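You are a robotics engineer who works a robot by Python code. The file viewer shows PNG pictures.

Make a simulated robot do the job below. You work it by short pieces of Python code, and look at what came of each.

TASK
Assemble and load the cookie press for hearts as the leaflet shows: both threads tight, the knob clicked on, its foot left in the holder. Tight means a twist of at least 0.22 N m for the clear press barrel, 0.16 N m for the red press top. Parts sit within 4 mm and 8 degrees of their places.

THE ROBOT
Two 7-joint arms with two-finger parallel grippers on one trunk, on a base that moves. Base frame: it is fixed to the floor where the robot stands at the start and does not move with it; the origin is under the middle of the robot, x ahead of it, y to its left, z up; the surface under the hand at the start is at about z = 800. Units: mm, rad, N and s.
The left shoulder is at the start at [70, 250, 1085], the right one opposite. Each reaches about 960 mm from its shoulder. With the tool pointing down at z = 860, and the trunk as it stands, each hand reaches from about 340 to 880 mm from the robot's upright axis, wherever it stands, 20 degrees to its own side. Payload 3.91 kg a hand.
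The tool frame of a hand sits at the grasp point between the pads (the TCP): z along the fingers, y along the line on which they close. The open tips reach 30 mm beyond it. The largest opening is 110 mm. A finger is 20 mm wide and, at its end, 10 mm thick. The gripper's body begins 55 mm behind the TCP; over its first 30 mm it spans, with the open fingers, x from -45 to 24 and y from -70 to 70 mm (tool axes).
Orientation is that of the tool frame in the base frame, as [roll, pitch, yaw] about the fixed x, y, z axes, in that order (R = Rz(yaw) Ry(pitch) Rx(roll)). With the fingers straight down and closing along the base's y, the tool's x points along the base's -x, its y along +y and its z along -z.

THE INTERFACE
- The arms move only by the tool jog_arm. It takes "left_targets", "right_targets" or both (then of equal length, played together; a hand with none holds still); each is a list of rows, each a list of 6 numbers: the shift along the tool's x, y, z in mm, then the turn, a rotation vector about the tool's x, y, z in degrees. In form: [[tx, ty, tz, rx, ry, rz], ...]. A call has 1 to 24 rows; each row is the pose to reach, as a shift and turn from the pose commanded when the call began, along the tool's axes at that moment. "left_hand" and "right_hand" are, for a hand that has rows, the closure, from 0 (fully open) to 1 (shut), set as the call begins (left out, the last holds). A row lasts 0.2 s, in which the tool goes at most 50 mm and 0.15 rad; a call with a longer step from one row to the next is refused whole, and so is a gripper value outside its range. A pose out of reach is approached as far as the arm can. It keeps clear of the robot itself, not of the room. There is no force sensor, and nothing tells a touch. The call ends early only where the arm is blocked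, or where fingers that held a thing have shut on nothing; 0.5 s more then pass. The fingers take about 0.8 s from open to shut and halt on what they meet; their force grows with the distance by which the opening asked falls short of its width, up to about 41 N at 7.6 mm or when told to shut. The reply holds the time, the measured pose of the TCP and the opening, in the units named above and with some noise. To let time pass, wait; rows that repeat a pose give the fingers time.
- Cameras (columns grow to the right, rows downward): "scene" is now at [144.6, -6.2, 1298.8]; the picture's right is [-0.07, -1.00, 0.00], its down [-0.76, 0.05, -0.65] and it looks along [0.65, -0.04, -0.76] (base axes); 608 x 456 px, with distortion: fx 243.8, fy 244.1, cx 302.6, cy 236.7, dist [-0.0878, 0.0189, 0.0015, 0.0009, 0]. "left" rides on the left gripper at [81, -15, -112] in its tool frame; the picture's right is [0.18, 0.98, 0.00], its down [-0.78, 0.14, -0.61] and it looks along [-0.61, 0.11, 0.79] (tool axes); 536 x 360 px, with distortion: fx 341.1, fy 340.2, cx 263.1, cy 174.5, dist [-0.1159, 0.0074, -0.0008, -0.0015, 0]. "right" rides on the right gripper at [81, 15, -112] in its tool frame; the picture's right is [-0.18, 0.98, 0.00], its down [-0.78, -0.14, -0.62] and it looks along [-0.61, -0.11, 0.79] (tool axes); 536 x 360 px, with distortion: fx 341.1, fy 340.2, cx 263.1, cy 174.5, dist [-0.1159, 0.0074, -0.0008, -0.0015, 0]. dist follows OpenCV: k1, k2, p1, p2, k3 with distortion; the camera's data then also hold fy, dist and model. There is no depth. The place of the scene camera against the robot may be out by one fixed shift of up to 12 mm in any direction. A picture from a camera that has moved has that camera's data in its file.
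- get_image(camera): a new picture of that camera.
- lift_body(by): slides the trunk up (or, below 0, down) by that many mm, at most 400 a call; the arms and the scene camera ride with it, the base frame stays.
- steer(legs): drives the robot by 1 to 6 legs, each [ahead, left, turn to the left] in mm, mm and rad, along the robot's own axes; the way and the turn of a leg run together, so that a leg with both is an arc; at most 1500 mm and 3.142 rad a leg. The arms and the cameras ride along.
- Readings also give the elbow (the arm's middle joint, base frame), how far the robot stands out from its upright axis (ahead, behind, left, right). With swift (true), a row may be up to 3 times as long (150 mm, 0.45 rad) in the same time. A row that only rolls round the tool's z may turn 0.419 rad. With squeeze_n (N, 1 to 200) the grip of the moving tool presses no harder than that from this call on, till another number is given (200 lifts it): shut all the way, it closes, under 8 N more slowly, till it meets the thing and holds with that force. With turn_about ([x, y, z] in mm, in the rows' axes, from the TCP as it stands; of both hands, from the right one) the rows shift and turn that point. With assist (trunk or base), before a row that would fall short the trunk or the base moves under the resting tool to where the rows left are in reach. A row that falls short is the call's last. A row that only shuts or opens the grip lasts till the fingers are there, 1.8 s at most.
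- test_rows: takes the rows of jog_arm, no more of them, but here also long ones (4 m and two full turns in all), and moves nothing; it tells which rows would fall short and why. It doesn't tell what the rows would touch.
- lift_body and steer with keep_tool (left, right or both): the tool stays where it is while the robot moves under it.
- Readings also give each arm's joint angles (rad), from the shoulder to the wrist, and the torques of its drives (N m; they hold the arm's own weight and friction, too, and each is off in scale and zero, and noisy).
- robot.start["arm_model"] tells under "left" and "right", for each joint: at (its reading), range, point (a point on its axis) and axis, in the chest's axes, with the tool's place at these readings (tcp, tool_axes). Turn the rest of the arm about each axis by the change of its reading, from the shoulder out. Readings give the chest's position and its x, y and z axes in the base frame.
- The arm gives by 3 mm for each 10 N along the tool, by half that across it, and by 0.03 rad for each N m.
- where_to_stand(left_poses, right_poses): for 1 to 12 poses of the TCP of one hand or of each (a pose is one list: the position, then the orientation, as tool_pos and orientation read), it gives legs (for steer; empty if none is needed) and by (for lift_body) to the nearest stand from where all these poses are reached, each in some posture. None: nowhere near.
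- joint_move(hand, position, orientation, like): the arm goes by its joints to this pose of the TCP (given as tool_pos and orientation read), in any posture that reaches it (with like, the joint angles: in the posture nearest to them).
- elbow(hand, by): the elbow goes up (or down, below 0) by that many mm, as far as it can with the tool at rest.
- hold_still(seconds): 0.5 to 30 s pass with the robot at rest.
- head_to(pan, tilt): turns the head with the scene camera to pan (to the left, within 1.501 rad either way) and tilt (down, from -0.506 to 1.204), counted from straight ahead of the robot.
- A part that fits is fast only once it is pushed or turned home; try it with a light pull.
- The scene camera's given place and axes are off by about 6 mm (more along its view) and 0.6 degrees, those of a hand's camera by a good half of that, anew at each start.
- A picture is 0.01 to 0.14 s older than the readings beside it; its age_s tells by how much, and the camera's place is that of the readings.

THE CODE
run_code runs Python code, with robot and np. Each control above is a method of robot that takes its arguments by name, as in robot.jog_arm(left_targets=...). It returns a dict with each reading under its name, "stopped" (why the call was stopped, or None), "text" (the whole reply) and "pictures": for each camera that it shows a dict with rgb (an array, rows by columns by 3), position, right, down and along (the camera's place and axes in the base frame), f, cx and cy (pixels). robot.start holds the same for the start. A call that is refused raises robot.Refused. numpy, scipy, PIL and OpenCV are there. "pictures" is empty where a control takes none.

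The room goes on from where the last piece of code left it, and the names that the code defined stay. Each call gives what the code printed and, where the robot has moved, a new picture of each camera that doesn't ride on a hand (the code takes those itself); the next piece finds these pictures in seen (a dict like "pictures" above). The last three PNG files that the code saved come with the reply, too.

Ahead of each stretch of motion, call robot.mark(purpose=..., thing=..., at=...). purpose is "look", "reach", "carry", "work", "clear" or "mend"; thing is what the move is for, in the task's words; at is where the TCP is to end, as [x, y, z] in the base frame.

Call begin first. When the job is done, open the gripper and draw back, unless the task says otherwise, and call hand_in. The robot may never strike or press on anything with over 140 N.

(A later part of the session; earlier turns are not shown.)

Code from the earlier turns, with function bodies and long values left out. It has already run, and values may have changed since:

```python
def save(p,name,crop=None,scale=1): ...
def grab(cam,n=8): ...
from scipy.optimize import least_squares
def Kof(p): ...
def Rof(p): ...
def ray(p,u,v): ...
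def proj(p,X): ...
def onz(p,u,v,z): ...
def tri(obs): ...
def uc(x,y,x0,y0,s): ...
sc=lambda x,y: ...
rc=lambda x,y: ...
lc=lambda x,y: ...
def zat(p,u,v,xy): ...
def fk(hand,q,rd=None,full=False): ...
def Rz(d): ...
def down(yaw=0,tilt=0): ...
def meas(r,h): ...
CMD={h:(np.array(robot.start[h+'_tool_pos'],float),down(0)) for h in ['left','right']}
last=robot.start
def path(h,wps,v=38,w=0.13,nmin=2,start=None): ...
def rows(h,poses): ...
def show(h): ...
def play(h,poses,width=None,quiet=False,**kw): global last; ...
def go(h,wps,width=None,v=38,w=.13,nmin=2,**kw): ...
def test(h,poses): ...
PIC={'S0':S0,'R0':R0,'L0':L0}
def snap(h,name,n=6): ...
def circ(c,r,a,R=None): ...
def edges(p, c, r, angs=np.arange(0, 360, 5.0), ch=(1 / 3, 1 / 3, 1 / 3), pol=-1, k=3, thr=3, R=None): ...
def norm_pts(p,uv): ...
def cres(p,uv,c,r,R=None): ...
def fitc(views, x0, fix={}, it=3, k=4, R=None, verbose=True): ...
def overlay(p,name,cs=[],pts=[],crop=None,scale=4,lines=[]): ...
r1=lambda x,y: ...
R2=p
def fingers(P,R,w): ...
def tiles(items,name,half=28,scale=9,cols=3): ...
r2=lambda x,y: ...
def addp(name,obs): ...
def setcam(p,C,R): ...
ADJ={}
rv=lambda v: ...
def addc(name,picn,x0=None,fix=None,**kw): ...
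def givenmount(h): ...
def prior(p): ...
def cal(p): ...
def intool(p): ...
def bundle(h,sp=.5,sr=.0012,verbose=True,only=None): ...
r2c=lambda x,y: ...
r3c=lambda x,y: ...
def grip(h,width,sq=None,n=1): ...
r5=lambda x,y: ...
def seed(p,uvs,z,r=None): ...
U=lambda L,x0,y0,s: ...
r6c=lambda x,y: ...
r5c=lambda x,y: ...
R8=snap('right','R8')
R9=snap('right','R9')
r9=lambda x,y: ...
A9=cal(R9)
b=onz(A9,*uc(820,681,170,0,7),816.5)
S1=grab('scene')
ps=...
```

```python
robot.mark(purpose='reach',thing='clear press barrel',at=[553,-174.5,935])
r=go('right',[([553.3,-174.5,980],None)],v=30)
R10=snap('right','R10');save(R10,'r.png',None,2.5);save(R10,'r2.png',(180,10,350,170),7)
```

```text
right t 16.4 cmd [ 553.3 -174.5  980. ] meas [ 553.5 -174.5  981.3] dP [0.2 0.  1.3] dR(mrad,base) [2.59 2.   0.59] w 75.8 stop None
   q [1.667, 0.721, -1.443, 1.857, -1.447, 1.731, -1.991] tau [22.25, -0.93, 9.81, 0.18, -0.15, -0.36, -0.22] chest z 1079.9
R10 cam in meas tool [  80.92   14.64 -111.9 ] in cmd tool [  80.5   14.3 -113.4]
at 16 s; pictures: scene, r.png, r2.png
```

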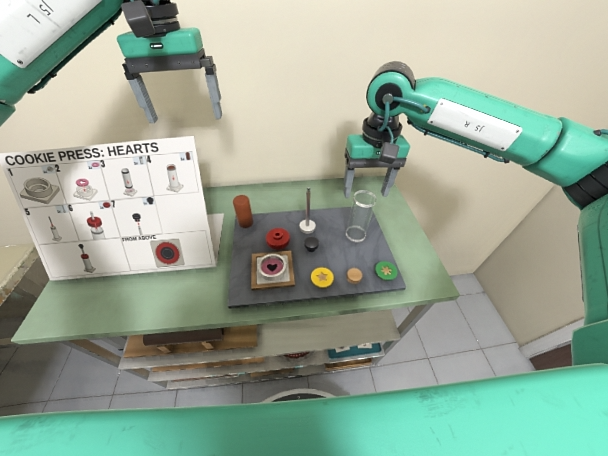

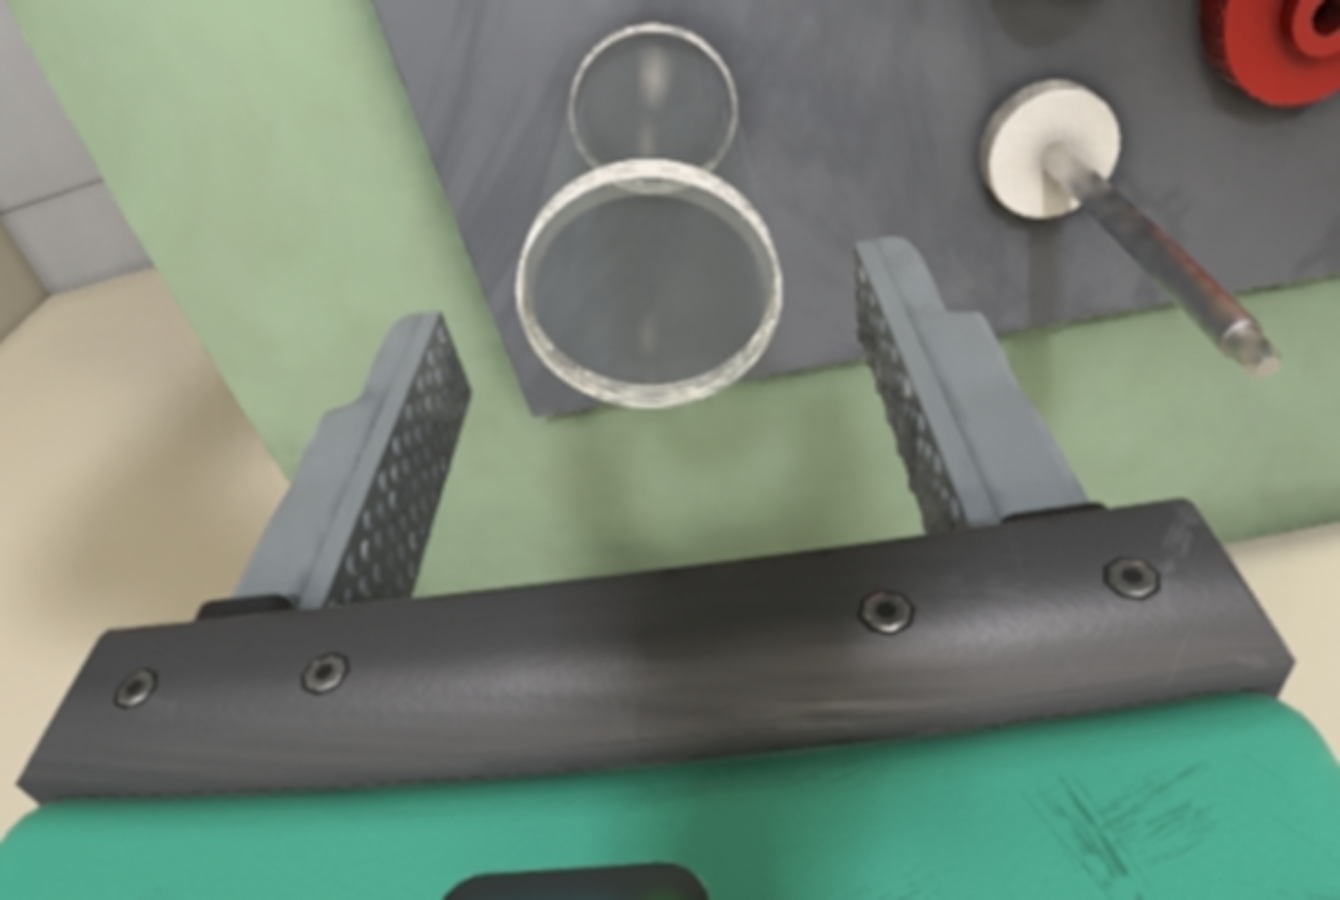

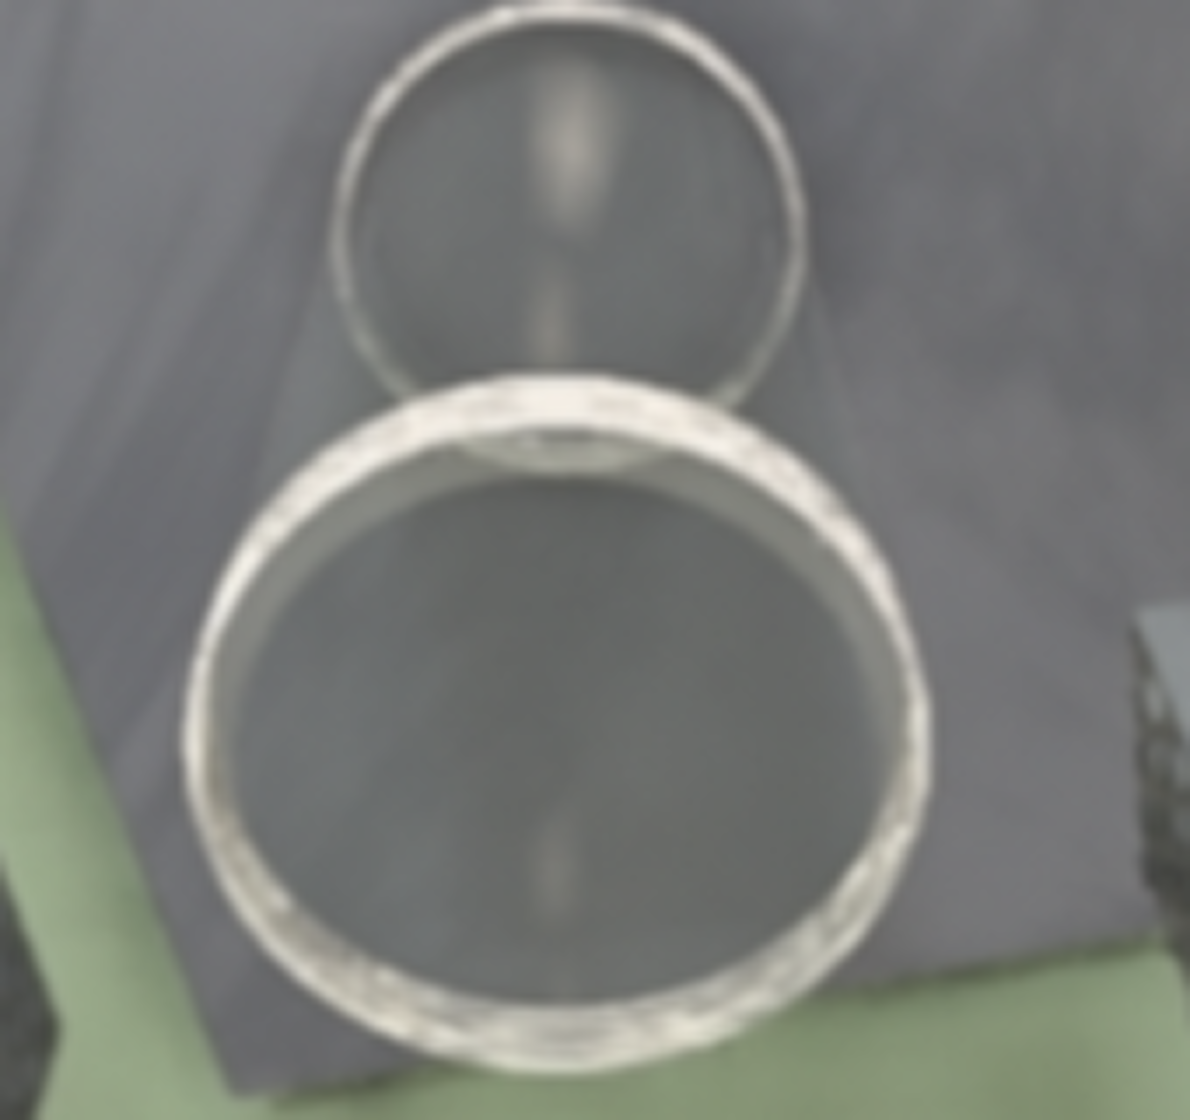

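```python
r10=lambda x,y:(R10,)+uc(x,y,0,0,2.5)
def toward(p,c): v=p['position'][:2]-np.array(c[:2]);return np.degrees(np.arctan2(v[1],v[0]))
def fitm(views,model,x0,fix={},it=3,k=3,verbose=True):
    # model(x,p)-> list of (centre,r,edge kwargs)
    x=np.array(x0,float)
    for i,v in fix.items(): x[i]=v
    fr=[i for i in range(len(x)) if i not in fix]
    for j in range(it):
        E=[[edges(p,c,r,**{'k':k if j==0 else 1.5,**kw}) for c,r,kw in model(x,p)] for p in views]
        def f(y):
            z=x.copy();z[fr]=y
            return np.concatenate([cres(p,e,c,r,kw.get('R')) for p,Es in zip(views,E) for (c,r,kw),e in zip(model(z,p),Es) if len(e)])
        s=least_squares(f,x[fr],loss='soft_l1',f_scale=.25);x[fr]=s.x
    if verbose: print('fit',x,'n',[[len(e) for e in Es] for Es in E],'rms %.2f med %.2f'%(np.sqrt(np.mean(s.fun**2)),np.median(abs(s.fun))))
    return x,E
def band(x,p,span=75,parts=(0,1,2,3)):
    a=toward(p,x);near=a+np.arange(-span,span+1,4.);far=near+180;up=np.sign(p['position'][2]-x[2]);lo=[x[0],x[1],x[2]-up*x[3]];hi=[x[0],x[1],x[2]+up*x[3]]
    m=[(lo,x[4],dict(angs=near,pol=-1)),(hi,x[5],dict(angs=near,pol=1)),(hi,x[4],dict(angs=far,pol=-1,ch=(0,0,1))),(lo,x[5],dict(angs=far,pol=1,ch=(0,0,1)))]
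    return [m[i] for i in parts]
X,e=tri([(cal(R9),)+r9(1074,279)[1:],(cal(R10),)+r10(1054,152)[1:],(cal(R2),)+r2(1272,400)[1:]]);print(X,e)
for n,angs in [('R9',np.arange(70,370,5)),('R10',np.arange(75,380,5)),('R2',np.arange(120,360,5))]: addc('piston',n,np.r_[X,22],k=3,angs=angs,ch=(.3,.3,.4))
addp('redhole',[r9(1324,169)]);addp('hc',[r9(1235,41)]);addp('matf',[r9(595,499),r10(533,417),rc(204,652)]);addp('rodtip',[r9(1254,516),r10(1266,364)])
bundle('right',verbose=False,only=['piston','rodtip','redhole','matf','footi'])
BT,E=fitm([ADJ['R9'],ADJ['R10']],band,[553.2,-174.5,937,2.5,26.5,25])
BB,E2=fitm([ADJ['R9'],ADJ['R10']],band,[553.2,-174.5,816.5,2.5,26.5,25])
a=toward(ADJ['R10'],BT)
x,E3=fitc([(ADJ['R10'],dict(pol=1,angs=np.r_[a+np.arange(-85,-20,3),a+np.arange(20,85,3)],thr=1.5))],[BT[0],BT[1],941,23],{0:BT[0],1:BT[1]},k=2)
overlay(ADJ['R10'],'r.png',[x],E[1]+E2[1],crop=(180,0,350,170),scale=7)
```

```text
[584.05 -49.02 826.26] [0.71, 0.53, 0.23]
fit [585.01 -48.8  826.26  21.77] n [59] rms 0.27 med 0.06
fit [585.68 -49.06 826.26  21.68] n [61] rms 0.22 med 0.07
fit [586.03 -49.06 826.26  21.6 ] n [48] rms 0.19 med 0.09
redhole [545.88  31.06 840.99] [1.03, 0.9, 0.16, 0.24]
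hc [503.8   -1.87 828.59] [1.17, 0.81, 0.23, 0.52]
matf [ 662.29 -244.45  821.88] [0.63, 0.54, 1.07]
rodtip [586.56 -48.19 950.31] [0.48, 0.48]
true [  79.36   15.85 -109.28] +- [0.35 0.36 0.34] rot [ 0.35  0.18 -0.36] +- [1.82 1.96 1.68] halfw 9.39 cost 133.5 680
R9 [ 0.16  0.17  0.45  0.05 -0.18  0.09] tool [ 501.23 -187.88  986.53] -cmd [-0.77  0.12  1.53]
R10 [-0.27  0.46  0.36  0.2   0.06  0.04] tool [ 553.15 -174.33  981.49] -cmd [-0.15  0.17  1.49]
footi [454.93  44.03 840.01  26.21] +- [0.42 0.35 0.71 0.08]
piston [585.37 -48.48 826.63  21.72] +- [0.77 0.44 0.94 0.09]
redhole [545.52  30.27 840.03]
matf [ 661.72 -243.07  821.  ]
rodtip [585.97 -48.43 949.54]
fit [ 553.31 -174.89  939.41    3.72   25.94   25.08] n [[38, 38, 35, 25], [38, 38, 38, 37]] rms 0.35 med 0.18
fit [ 553.38 -174.56  819.7     2.36   26.46   24.89] n [[38, 38, 38, 38], [38, 38, 33, 26]] rms 0.35 med 0.18
fit [ 553.31 -174.89  944.24   22.39] n [41] rms 0.31 med 0.10
at 16 s; pictures: r.png
```

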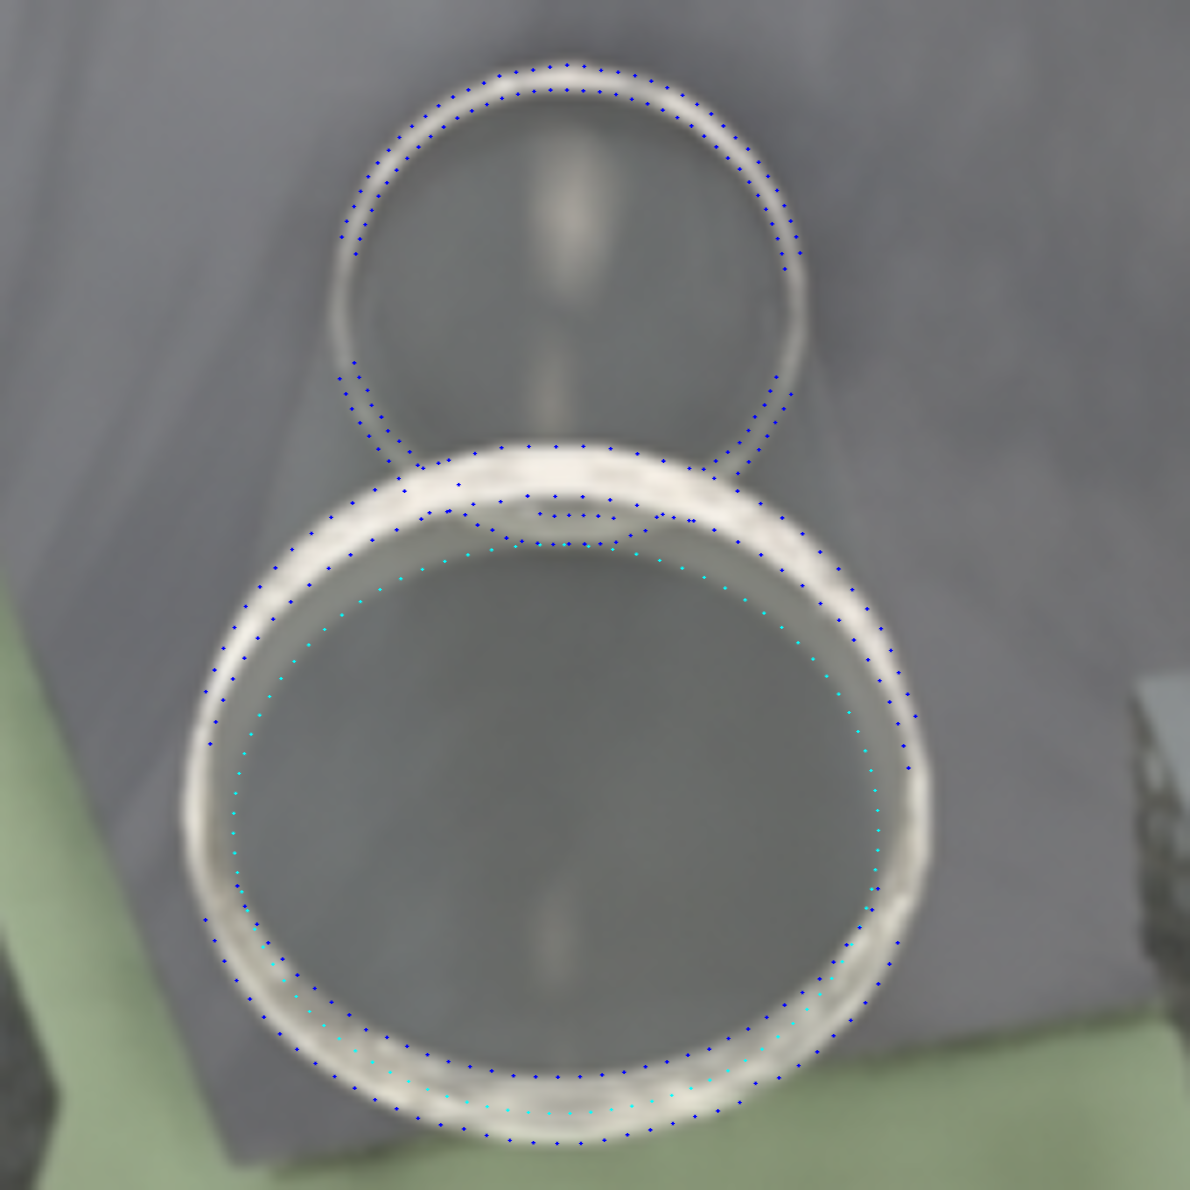

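```python
r=go('right',[([553.4,-174.9,934],None)],v=25)
r=grip('right',0,15)
R11=snap('right','R11');save(R11,'r.png',None,2.5)
T=intool(R11)
bt,E=fitm([T],lambda x,p:band(x,p,60),[0,0,-4,3.72,25.94,25.08],{3:3.72,4:25.94,5:25.08},k=5)
bb,E2=fitm([T],lambda x,p:band(x,p,75),[0,0,116,2.36,26.46,24.89],{2:bt[2]+119.7},k=3)
overlay(T,'r2.png',[],E[0]+E2[0],crop=(160,10,360,240),scale=5)
```

```text
right t 17.5 cmd [ 553.4 -174.9  934. ] meas [ 553.4 -173.5  935.9] dP [0.  1.4 1.9] dR(mrad,base) [2.59 2.   0.59] w 75.8 stop None
   q [1.597, 0.731, -1.475, 1.881, -1.518, 1.672, -1.99] tau [22.3, -0.46, 10.02, 0.74, -0.03, -0.44, -0.26] chest z 1079.9
right t 20.0 cmd [ 553.4 -174.9  934. ] meas [ 552.4 -174.5  936.3] dP [-1.   0.4  2.3] dR(mrad,base) [2.59 4.   2.59] w 50.2 stop None
   q [1.597, 0.731, -1.473, 1.88, -1.517, 1.674, -1.991] tau [22.25, -1.01, 10.1, 0.12, 0.02, -0.34, -0.26] chest z 1079.9
R11 cam in meas tool [  80.21   15.6  -112.34] in cmd tool [  80.8   15.5 -115. ]
fit [-0.7  -0.13 -2.79  3.72 25.94 25.08] n [[31, 31, 27, 20]] rms 0.38 med 0.20
fit [ -0.75   0.12 116.91   3.28  26.19  24.99] n [[38, 38, 38, 35]] rms 0.41 med 0.16
at 20 s; pictures: scene, r.png, r2.png
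```

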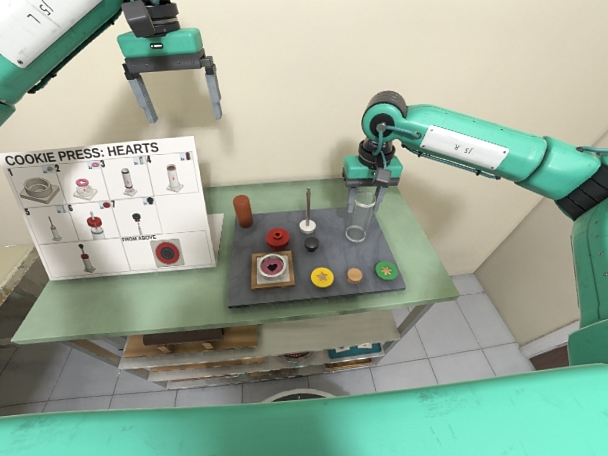

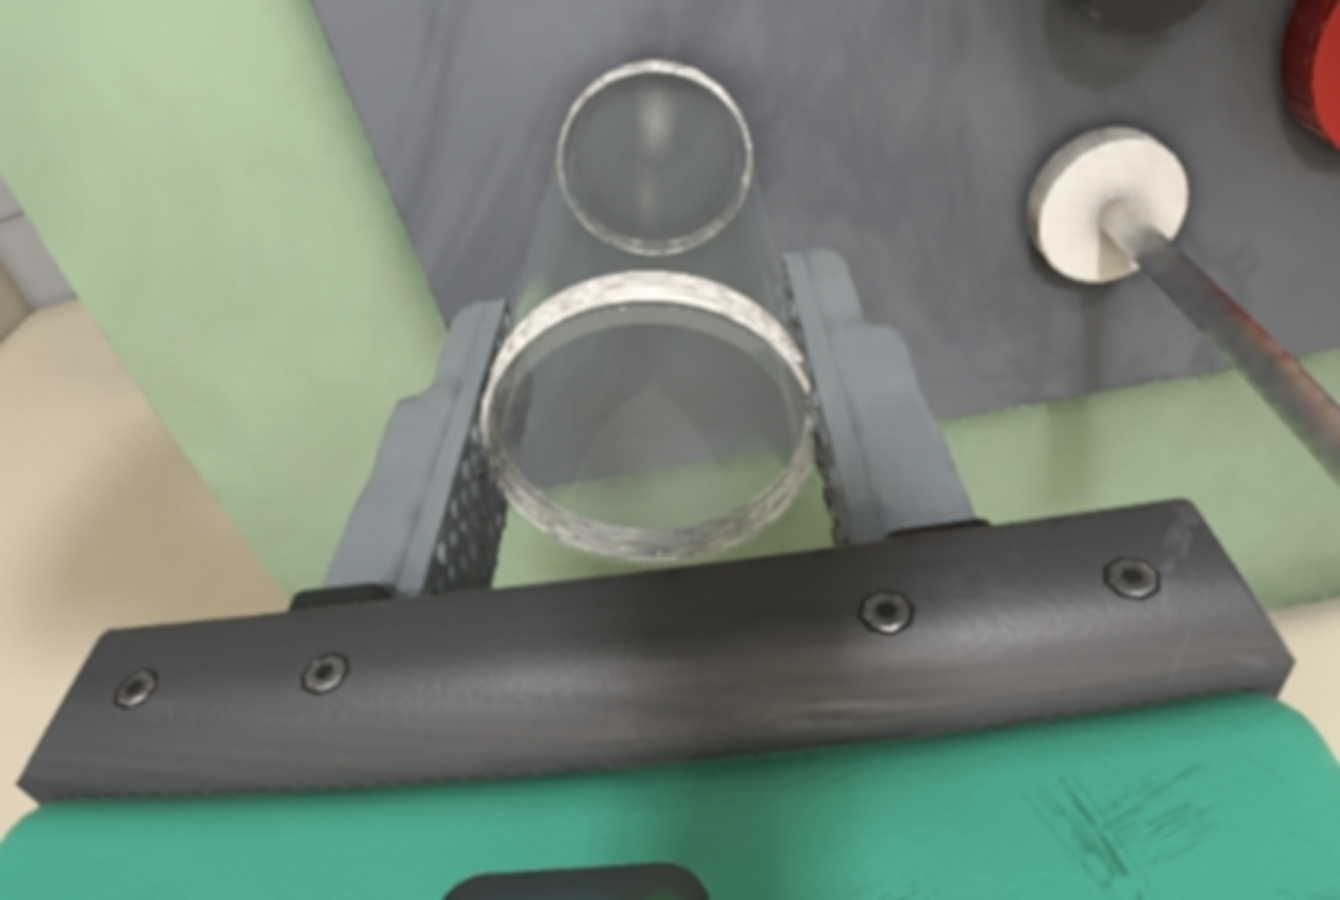

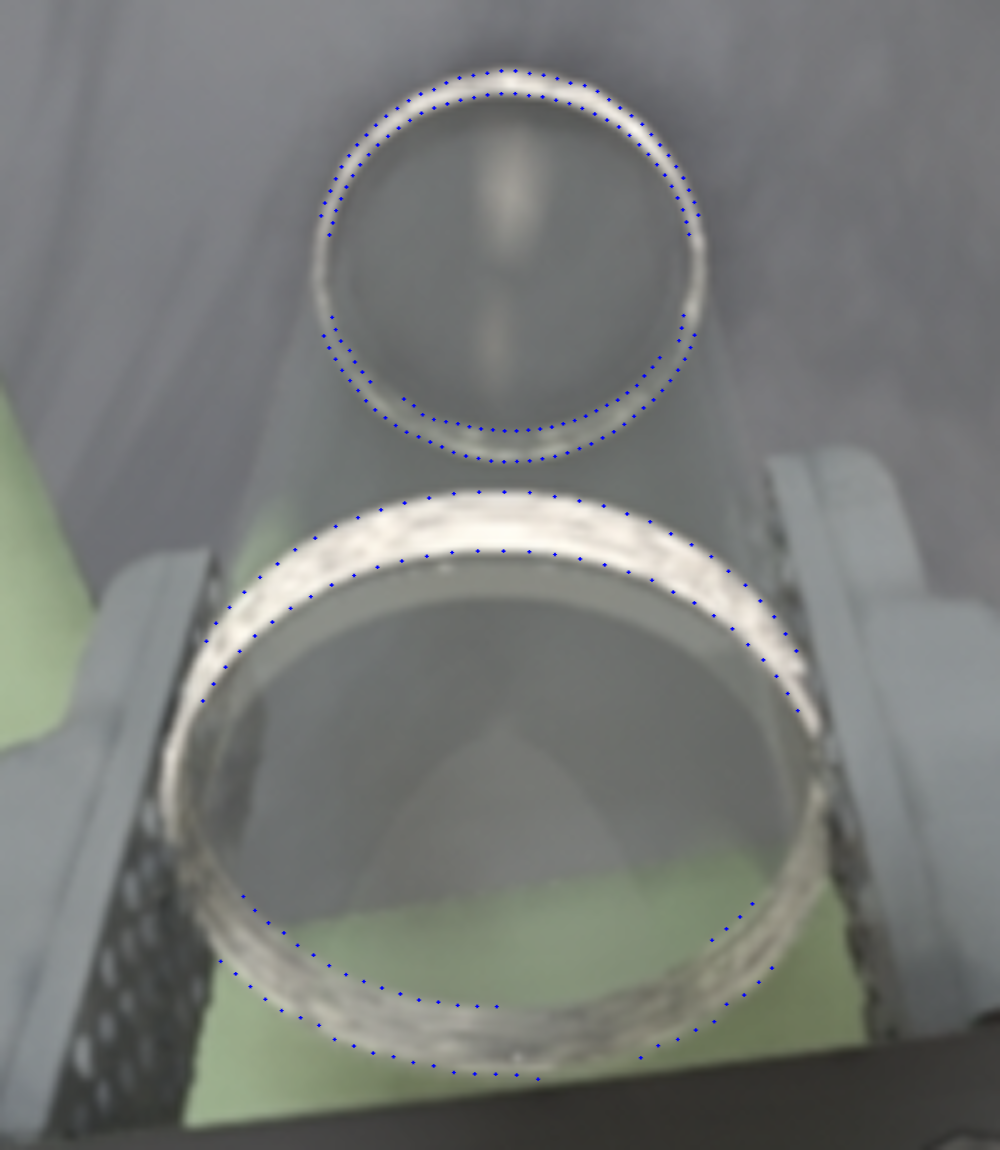

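```python
wp=[([550,-174,975],down(4)),([490,-95,1003],down(36)),([457,32,995],down(72)),([454.8,43.8,968],down(78))]
ps=path('right',wp);t=robot.test_rows(right_targets=rows('right',ps));print(len(ps),t['text'])
if t['text'].startswith('every row'):
    robot.mark(purpose='carry',thing='clear press barrel',at=[455,44,958])
    play('right',ps)
    R12=snap('right','R12');save(R12,'r.png',None,2.5);save(R12,'r2.png',(190,0,340,130),8)
```

```text
13 every row is in reach
right t 23.1 cmd [454.8  43.8 968. ] meas [454.2  44.5 969.6] dP [-0.6  0.7  1.6] dR(mrad,base) [-3.27 -0.93 -1.76] w 50.2 stop None
   q [1.637, 0.23, -1.419, 1.88, -1.463, 1.712, -2.84] tau [22.49, 0.29, 10.25, 0.14, -0.11, -0.44, -0.25] chest z 1078.3
R12 cam in meas tool [  81.8    14.37 -113.38] in cmd tool [  80.87   15.42 -115.2 ]
at 23 s; pictures: scene, r.png, r2.png
```

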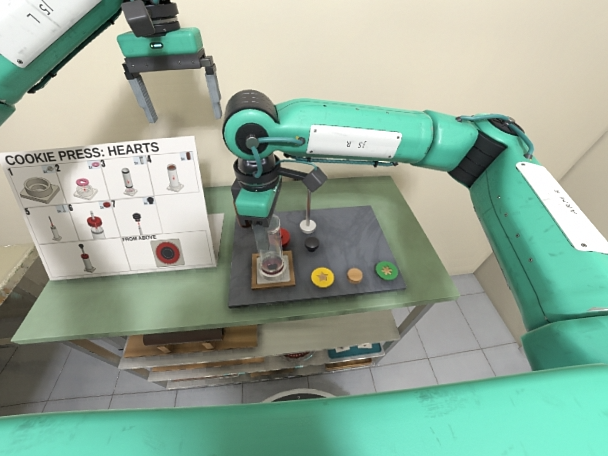

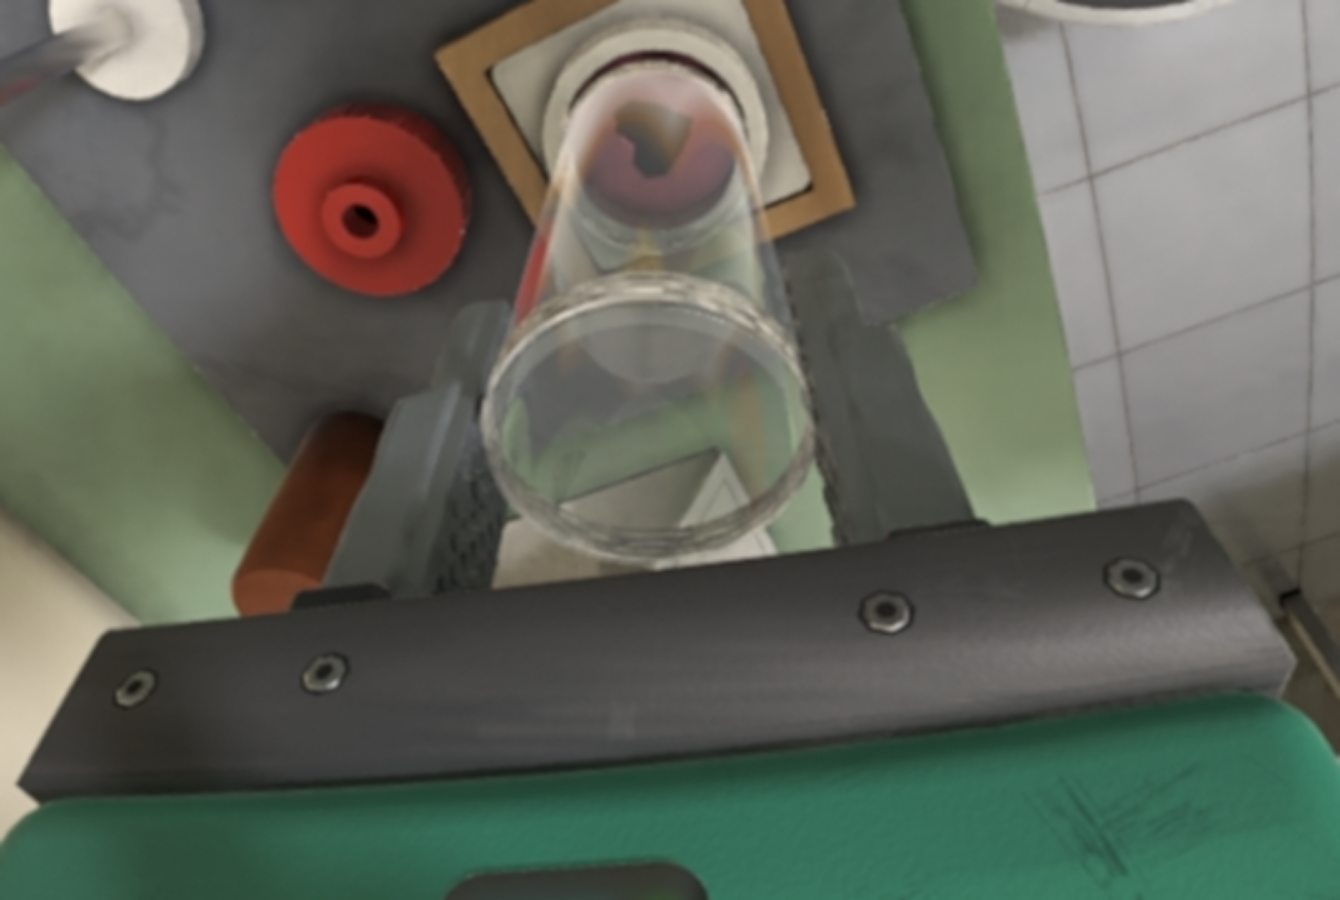

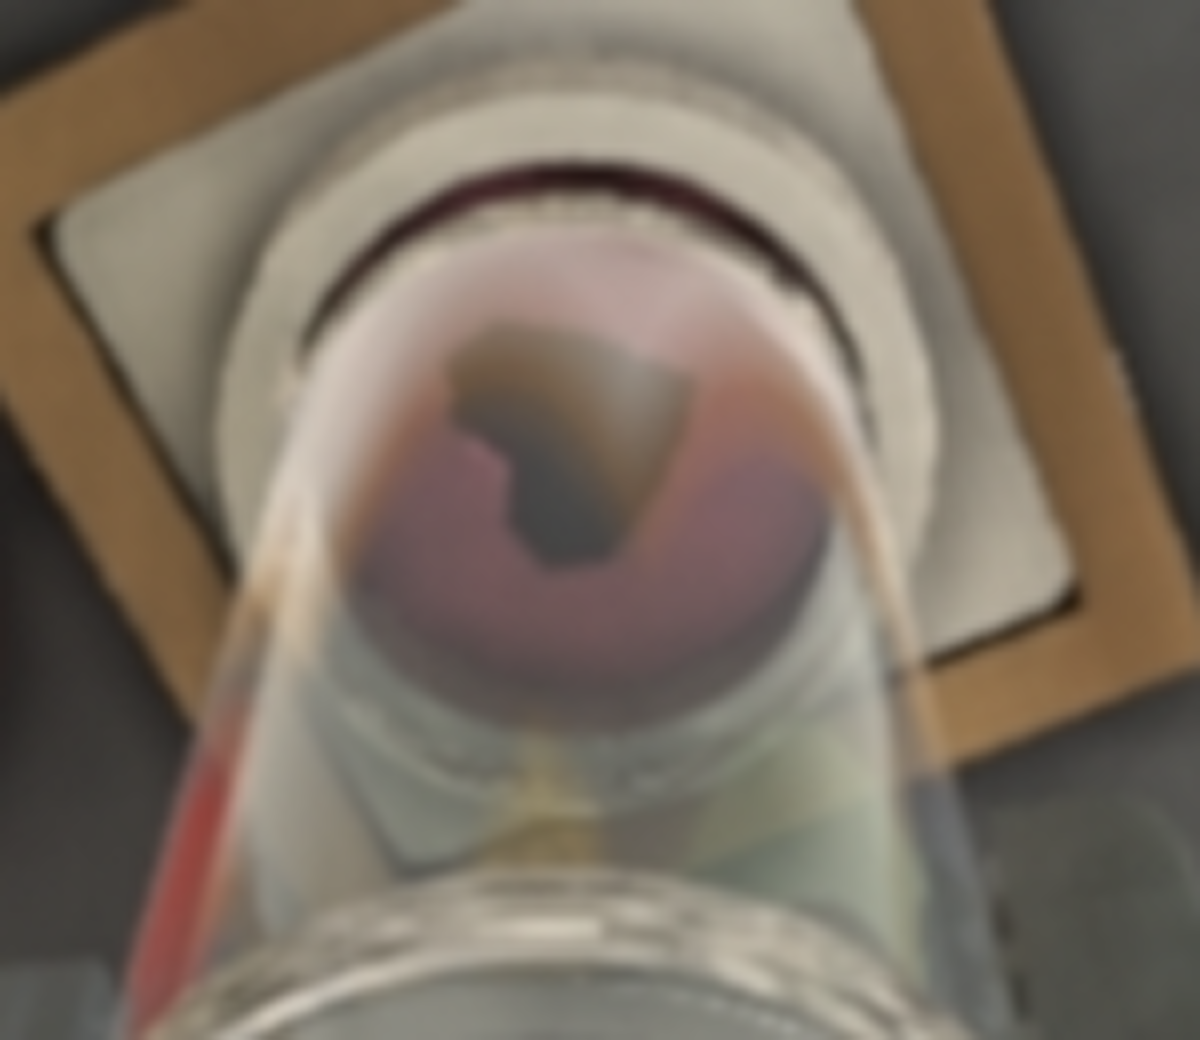

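```python
r12=lambda x,y:(R12,)+uc(x,y,0,0,2.5)
addp('hc',[r12(433,55)]);addp('redhole',[r12(361,219)]);addp('hi2',[(R12,)+uc(27,226,190,0,8)])
addc('piston','R11',k=3,angs=np.arange(80,380,5),ch=(.3,.3,.4));addc('piston','R12',k=3,angs=np.arange(30,190,5),ch=(.3,.3,.4))
bundle('right',verbose=False,only=['piston','redhole','footi','hc'])
T=intool(R12);P,R=ADJ['R12']['tool'];zf=P[2]-840
x,E=fitc([(T,dict(angs=np.arange(-50,51,3),pol=1))],[0,0,zf,26.2],{2:zf,3:26.2},k=2)
xo,Eo=fitc([(T,dict(angs=np.r_[np.arange(-100,-40,3),np.arange(60,120,3)]))],[0,0,zf,31.75],{2:zf},k=2)
b11,_=fitm([intool(R11)],lambda x,p:band(x,p,75),bb,{2:116.7},k=2)
b12,Eb=fitm([T],lambda x,p:band(x,p,45,(0,)),b11,{i:b11[i] for i in(2,3,4,5)},k=1.5)
bt,_=fitm([T],lambda x,p:band(x,p,60),[0,0,-3,3.72,25.94,25.08],{3:3.72,4:25.94,5:25.08},k=2)
print('foot in base',P+R@x[:3],P+R@xo[:3],'tilt',R[:,2]*1000)
overlay(T,'r.png',[x,xo],E+Eo+Eb[0],crop=(190,0,340,130),scale=8)
```

```text
hc [504.19  -1.88 828.46] [1.16, 0.91, 0.09, 0.76, 1.25]
redhole [545.92  30.61 841.24] [1.25, 0.81, 0.41, 0.41, 1.44]
hi2 [494.06   7.9  825.71] [0.39, 0.68, 0.91]
fit [584.92 -48.63 826.63  21.66] n [60] rms 0.40 med 0.08
fit [584.82 -47.4  826.63  21.24] n [29] rms 0.09 med 0.05
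true [  78.75   16.24 -108.61] +- [0.31 0.31 0.28] rot [ 3.47  2.17 -0.49] +- [1.52 1.75 1.52] halfw 9.36 cost 129.9 743
R11 [ 0.26 -0.16  0.08  0.06 -0.28 -0.22] tool [ 552.93 -174.47  936.43] -cmd [-0.47  0.43  2.43]
R12 [-0.26 -0.75 -0.18 -0.35  0.28 -0.56] tool [454.19  43.19 969.99] -cmd [-0.61 -0.61  1.99]
footi [455.25  43.96 838.15  26.25] +- [0.37 0.3  0.63 0.07]
piston [585.83 -48.74 824.84  21.73] +- [0.55 0.35 0.74 0.06]
hc [505.45  -1.09 822.49]
redhole [546.11  30.23 837.6 ]
fit [ -0.36  -0.08 129.99  26.2 ] n [34] rms 0.13 med 0.08
fit [  0.18   0.06 129.99  31.73] n [40] rms 0.35 med 0.17
fit [ -0.63  -0.14 116.7    3.26  26.07  24.88] n [[38, 38, 38, 35]] rms 0.40 med 0.17
fit [ -0.78  -0.26 116.7    3.26  26.07  24.88] n [[23]] rms 0.48 med 0.25
fit [-0.79 -0.06 -2.84  3.72 25.94 25.08] n [[28, 30, 18, 6]] rms 0.57 med 0.38
foot in base [454.38  43.19 840.  ] [454.13  42.69 840.  ] tilt [    0.31    -2.59 -1000.  ]
at 23 s; pictures: r.png
```

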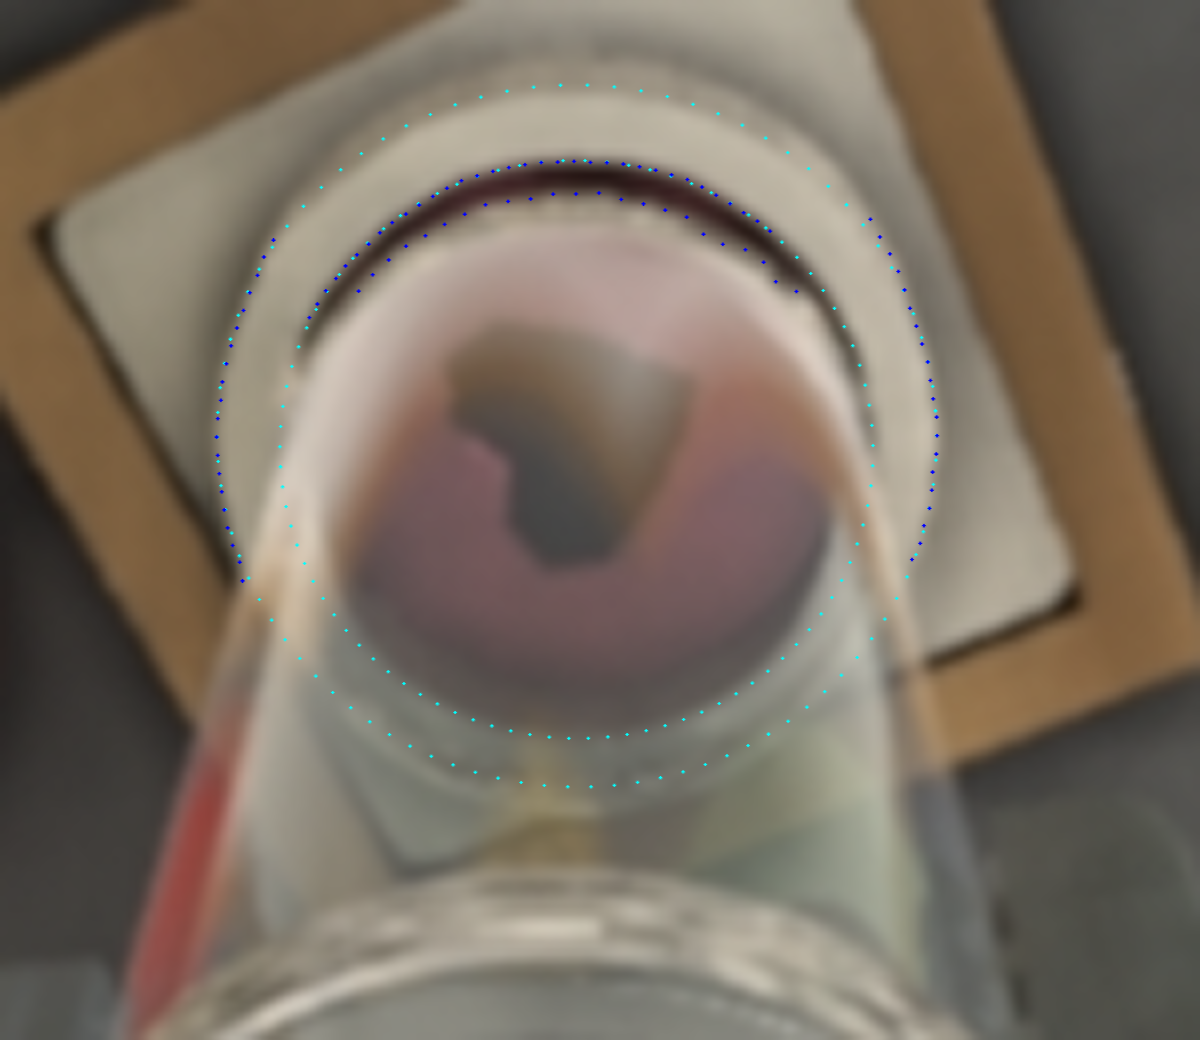

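```python
def wrench(h,ref,rd=None,at=None):
    rd=rd or last;P,T,A,Pt=fk(h,rd[h+'_joint angles'],rd,True)
    if at is not None: P=P+T@np.array(at)
    J=np.array([np.cross(a,P-p)/1000 for a,p in zip(A,Pt)]);dt=np.array(rd[h+'_joint torques'])-np.array(ref[h+'_joint torques'])
    W=1/np.array([.8,.8,.5,.5,.1,.1,.1]);F=np.linalg.lstsq(J[:6]*W[:6,None],-dt[:6]*W[:6],rcond=None)[0]
    print('   force on tool ~',F,'dtau',dt);return F
free=last
P,R=CMD['right']
r=go('right',[(P+R@np.array([.2,.1,11.5]),None)],v=6);wrench('right',free,at=[0,0,120])
p=snap('right','R13');save(p,'r2.png',(190,0,340,130),8)
bt,_=fitm([intool(p)],lambda x,p:band(x,p,60,(0,1)),[-.79,0,-3,3.72,25.94,25.08],{0:-.79,3:3.72,4:25.94,5:25.08},k=2)
```

```text
right t 24.7 cmd [454.66  43.63 956.5 ] meas [455.7  43.5 957.1] dP [ 1.04 -0.13  0.6 ] dR(mrad,base) [-0.85  0.79 -1.76] w 50.2 stop None
   q [1.62, 0.236, -1.431, 1.888, -1.482, 1.698, -2.841] tau [22.59, 0.11, 10.31, 0.44, -0.07, -0.39, -0.27] chest z 1078.3
   force on tool ~ [ 0.16  0.16 -0.27] dtau [ 0.1  -0.18  0.06  0.3   0.04  0.05 -0.02]
R13 cam in meas tool [  81.11   15.33 -114.31] in cmd tool [  80.88   14.36 -115.  ]
fit [-0.79 -0.   -2.64  3.72 25.94 25.08] n [[24, 30]] rms 0.56 med 0.38
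at 25 s; pictures: scene, r2.png
```

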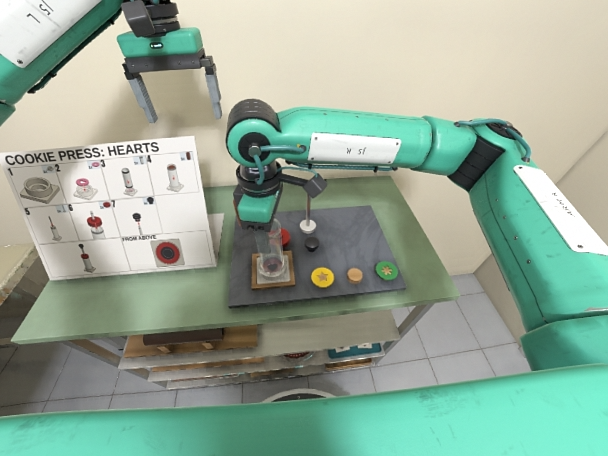

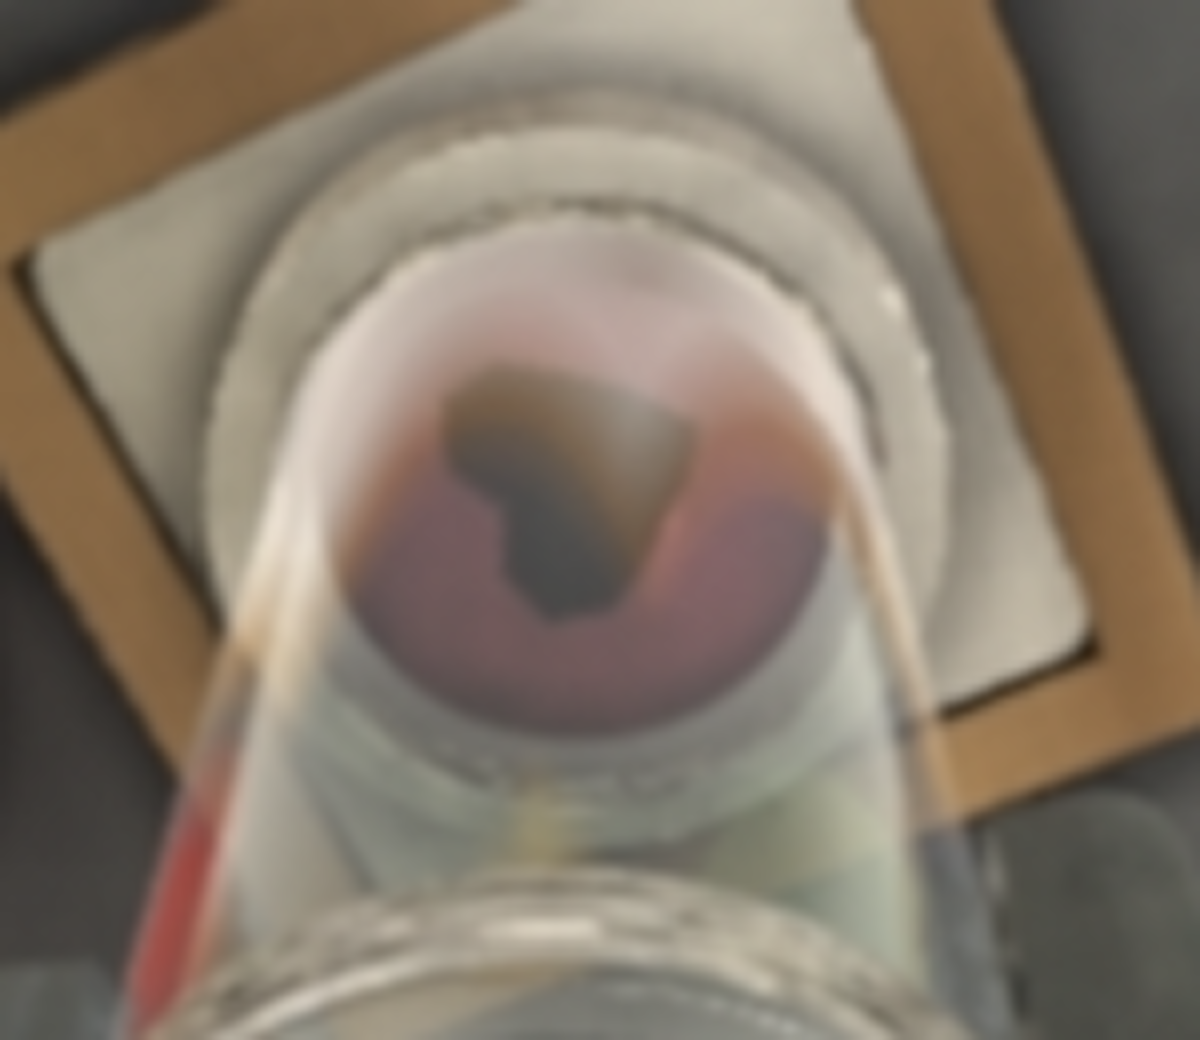

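```python
free=last
def footz(p):
    T=intool(p);P,R=prior(p);zf=P[2]-838.5
    xo,Eo=fitc([(T,dict(angs=np.r_[np.arange(-100,-40,3),np.arange(60,120,3)]))],[0,0,zf,31.9],{3:31.9},k=2,verbose=False)
    bt,_=fitm([T],lambda x,p:band(x,p,60,(0,1)),[-.79,0,-3,3.72,25.94,25.08],{0:-.79,3:3.72,4:25.94,5:25.08},k=3,verbose=False)
    print('   tool',P,'foot in tool',xo,'band in tool',bt[:3],'barrel top',round(P[2]-bt[2]+4.8,2))
footz(PIC['R13'])
P,R=CMD['right']
r=go('right',[(P+[0,0,-3.2],None)],v=3);wrench('right',free,at=[0,0,120])
p=snap('right','R14');save(p,'r2.png',(190,0,340,130),8);footz(p)
```

```text
tool [455.57  43.38 958.15] foot in tool [ -0.67  -0.01 120.27  31.9 ] band in tool [-0.79 -0.   -2.64] barrel top 965.59
right t 25.4 cmd [454.66  43.63 953.3 ] meas [454.1  44.9 956.7] dP [-0.56  1.27  3.4 ] dR(mrad,base) [ 1.83 -1.   -0.76] w 50.2 stop None
   q [1.616, 0.236, -1.433, 1.888, -1.485, 1.696, -2.841] tau [20.51, -0.61, 7.85, 0.43, -0.06, -0.15, -0.29] chest z 1078.4
   force on tool ~ [-0.04  0.72  5.92] dtau [-2.08 -0.72 -2.46 -0.01  0.01  0.24 -0.02]
R14 cam in meas tool [  82.88   13.7  -110.97] in cmd tool [  81.96   14.64 -114.2 ]
   tool [454.53  43.66 956.01] foot in tool [ -0.42   0.03 118.36  31.9 ] band in tool [-0.79  0.   -2.63] barrel top 963.44
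at 25 s; pictures: scene, r2.png
```

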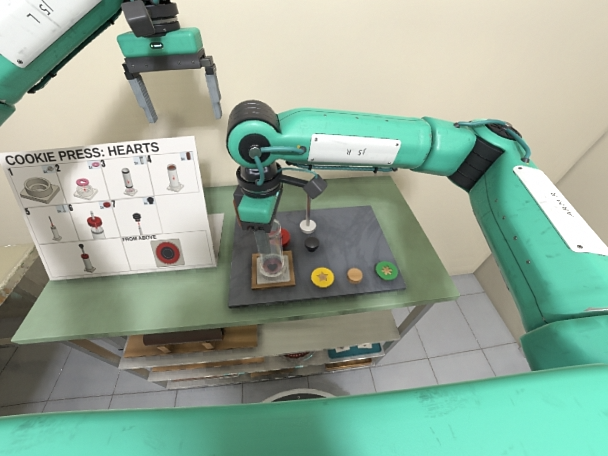

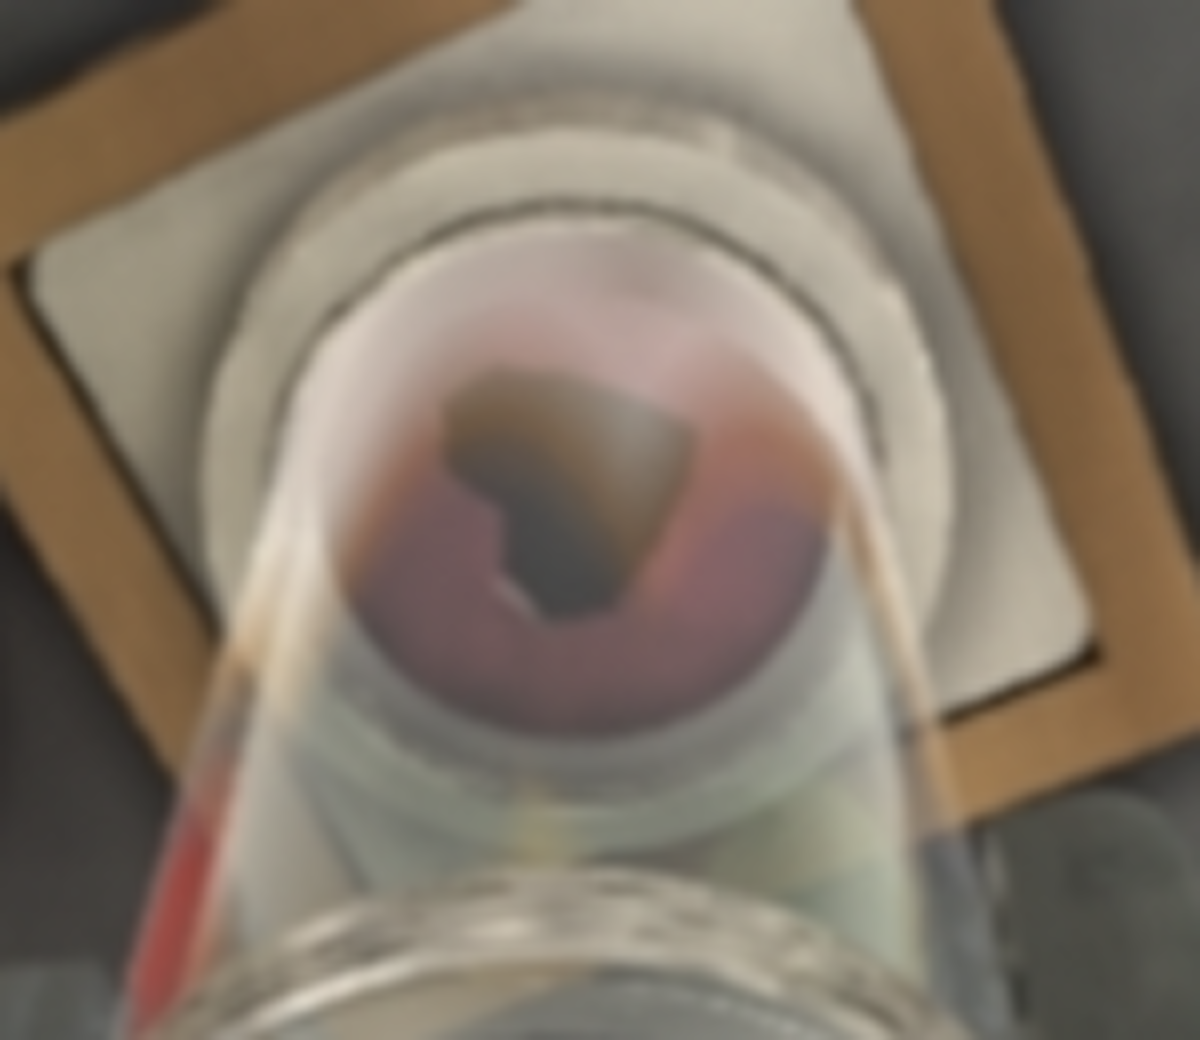

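```python
def screw(h,deg,dz,about=(0,0,0),step=20):
    P,R=CMD[h];c=P+R@np.array(about);n=int(np.ceil(abs(deg)/step));out=[]
    for i in range(1,n+1):
        Q=Rz(-deg*i/n);out.append((c+Q@(P-c)+[0,0,dz*i/n],Q@R))
    return out
def screw_play(h,poses,**kw):
    # rotation vectors may pass 180 deg: keep calls below that
    return play(h,poses,**kw)
robot.mark(purpose='work',thing='clear press barrel',at=[455,44,951])
try:
    play('right',screw('right',120,-1.3,(-.6,0,0)))
    wrench('right',free,at=[0,0,120]);p=snap('right','R15');save(p,'r2.png',None,2.5);footz(p)
except robot.Refused as e: print('refused',e)
```

```text
right t 27.1 cmd [454.34  44.61 952.  ] meas [454.5  43.8 955.2] dP [ 0.16 -0.81  3.2 ] dR(mrad,base) [ 1.18 -1.07 -2.55] w 50.2 stop None
   q [1.682, 0.243, -1.503, 1.888, -1.44, 1.625, -0.754] tau [19.99, -0.7, 7.62, 0.95, 0.4, -0.45, -0.2] chest z 1078.3
   force on tool ~ [ 1.47 -0.07  6.71] dtau [-2.6  -0.81 -2.69  0.51  0.47 -0.06  0.07]
R15 cam in meas tool [  80.95   15.26 -112.48] in cmd tool [  80.25   14.79 -115.7 ]
   tool [454.42  43.96 955.26] foot in tool [ -0.55   0.04 117.7   31.9 ] band in tool [-0.79 -0.02 -2.65] barrel top 962.71
at 27 s; pictures: scene, r2.png
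```

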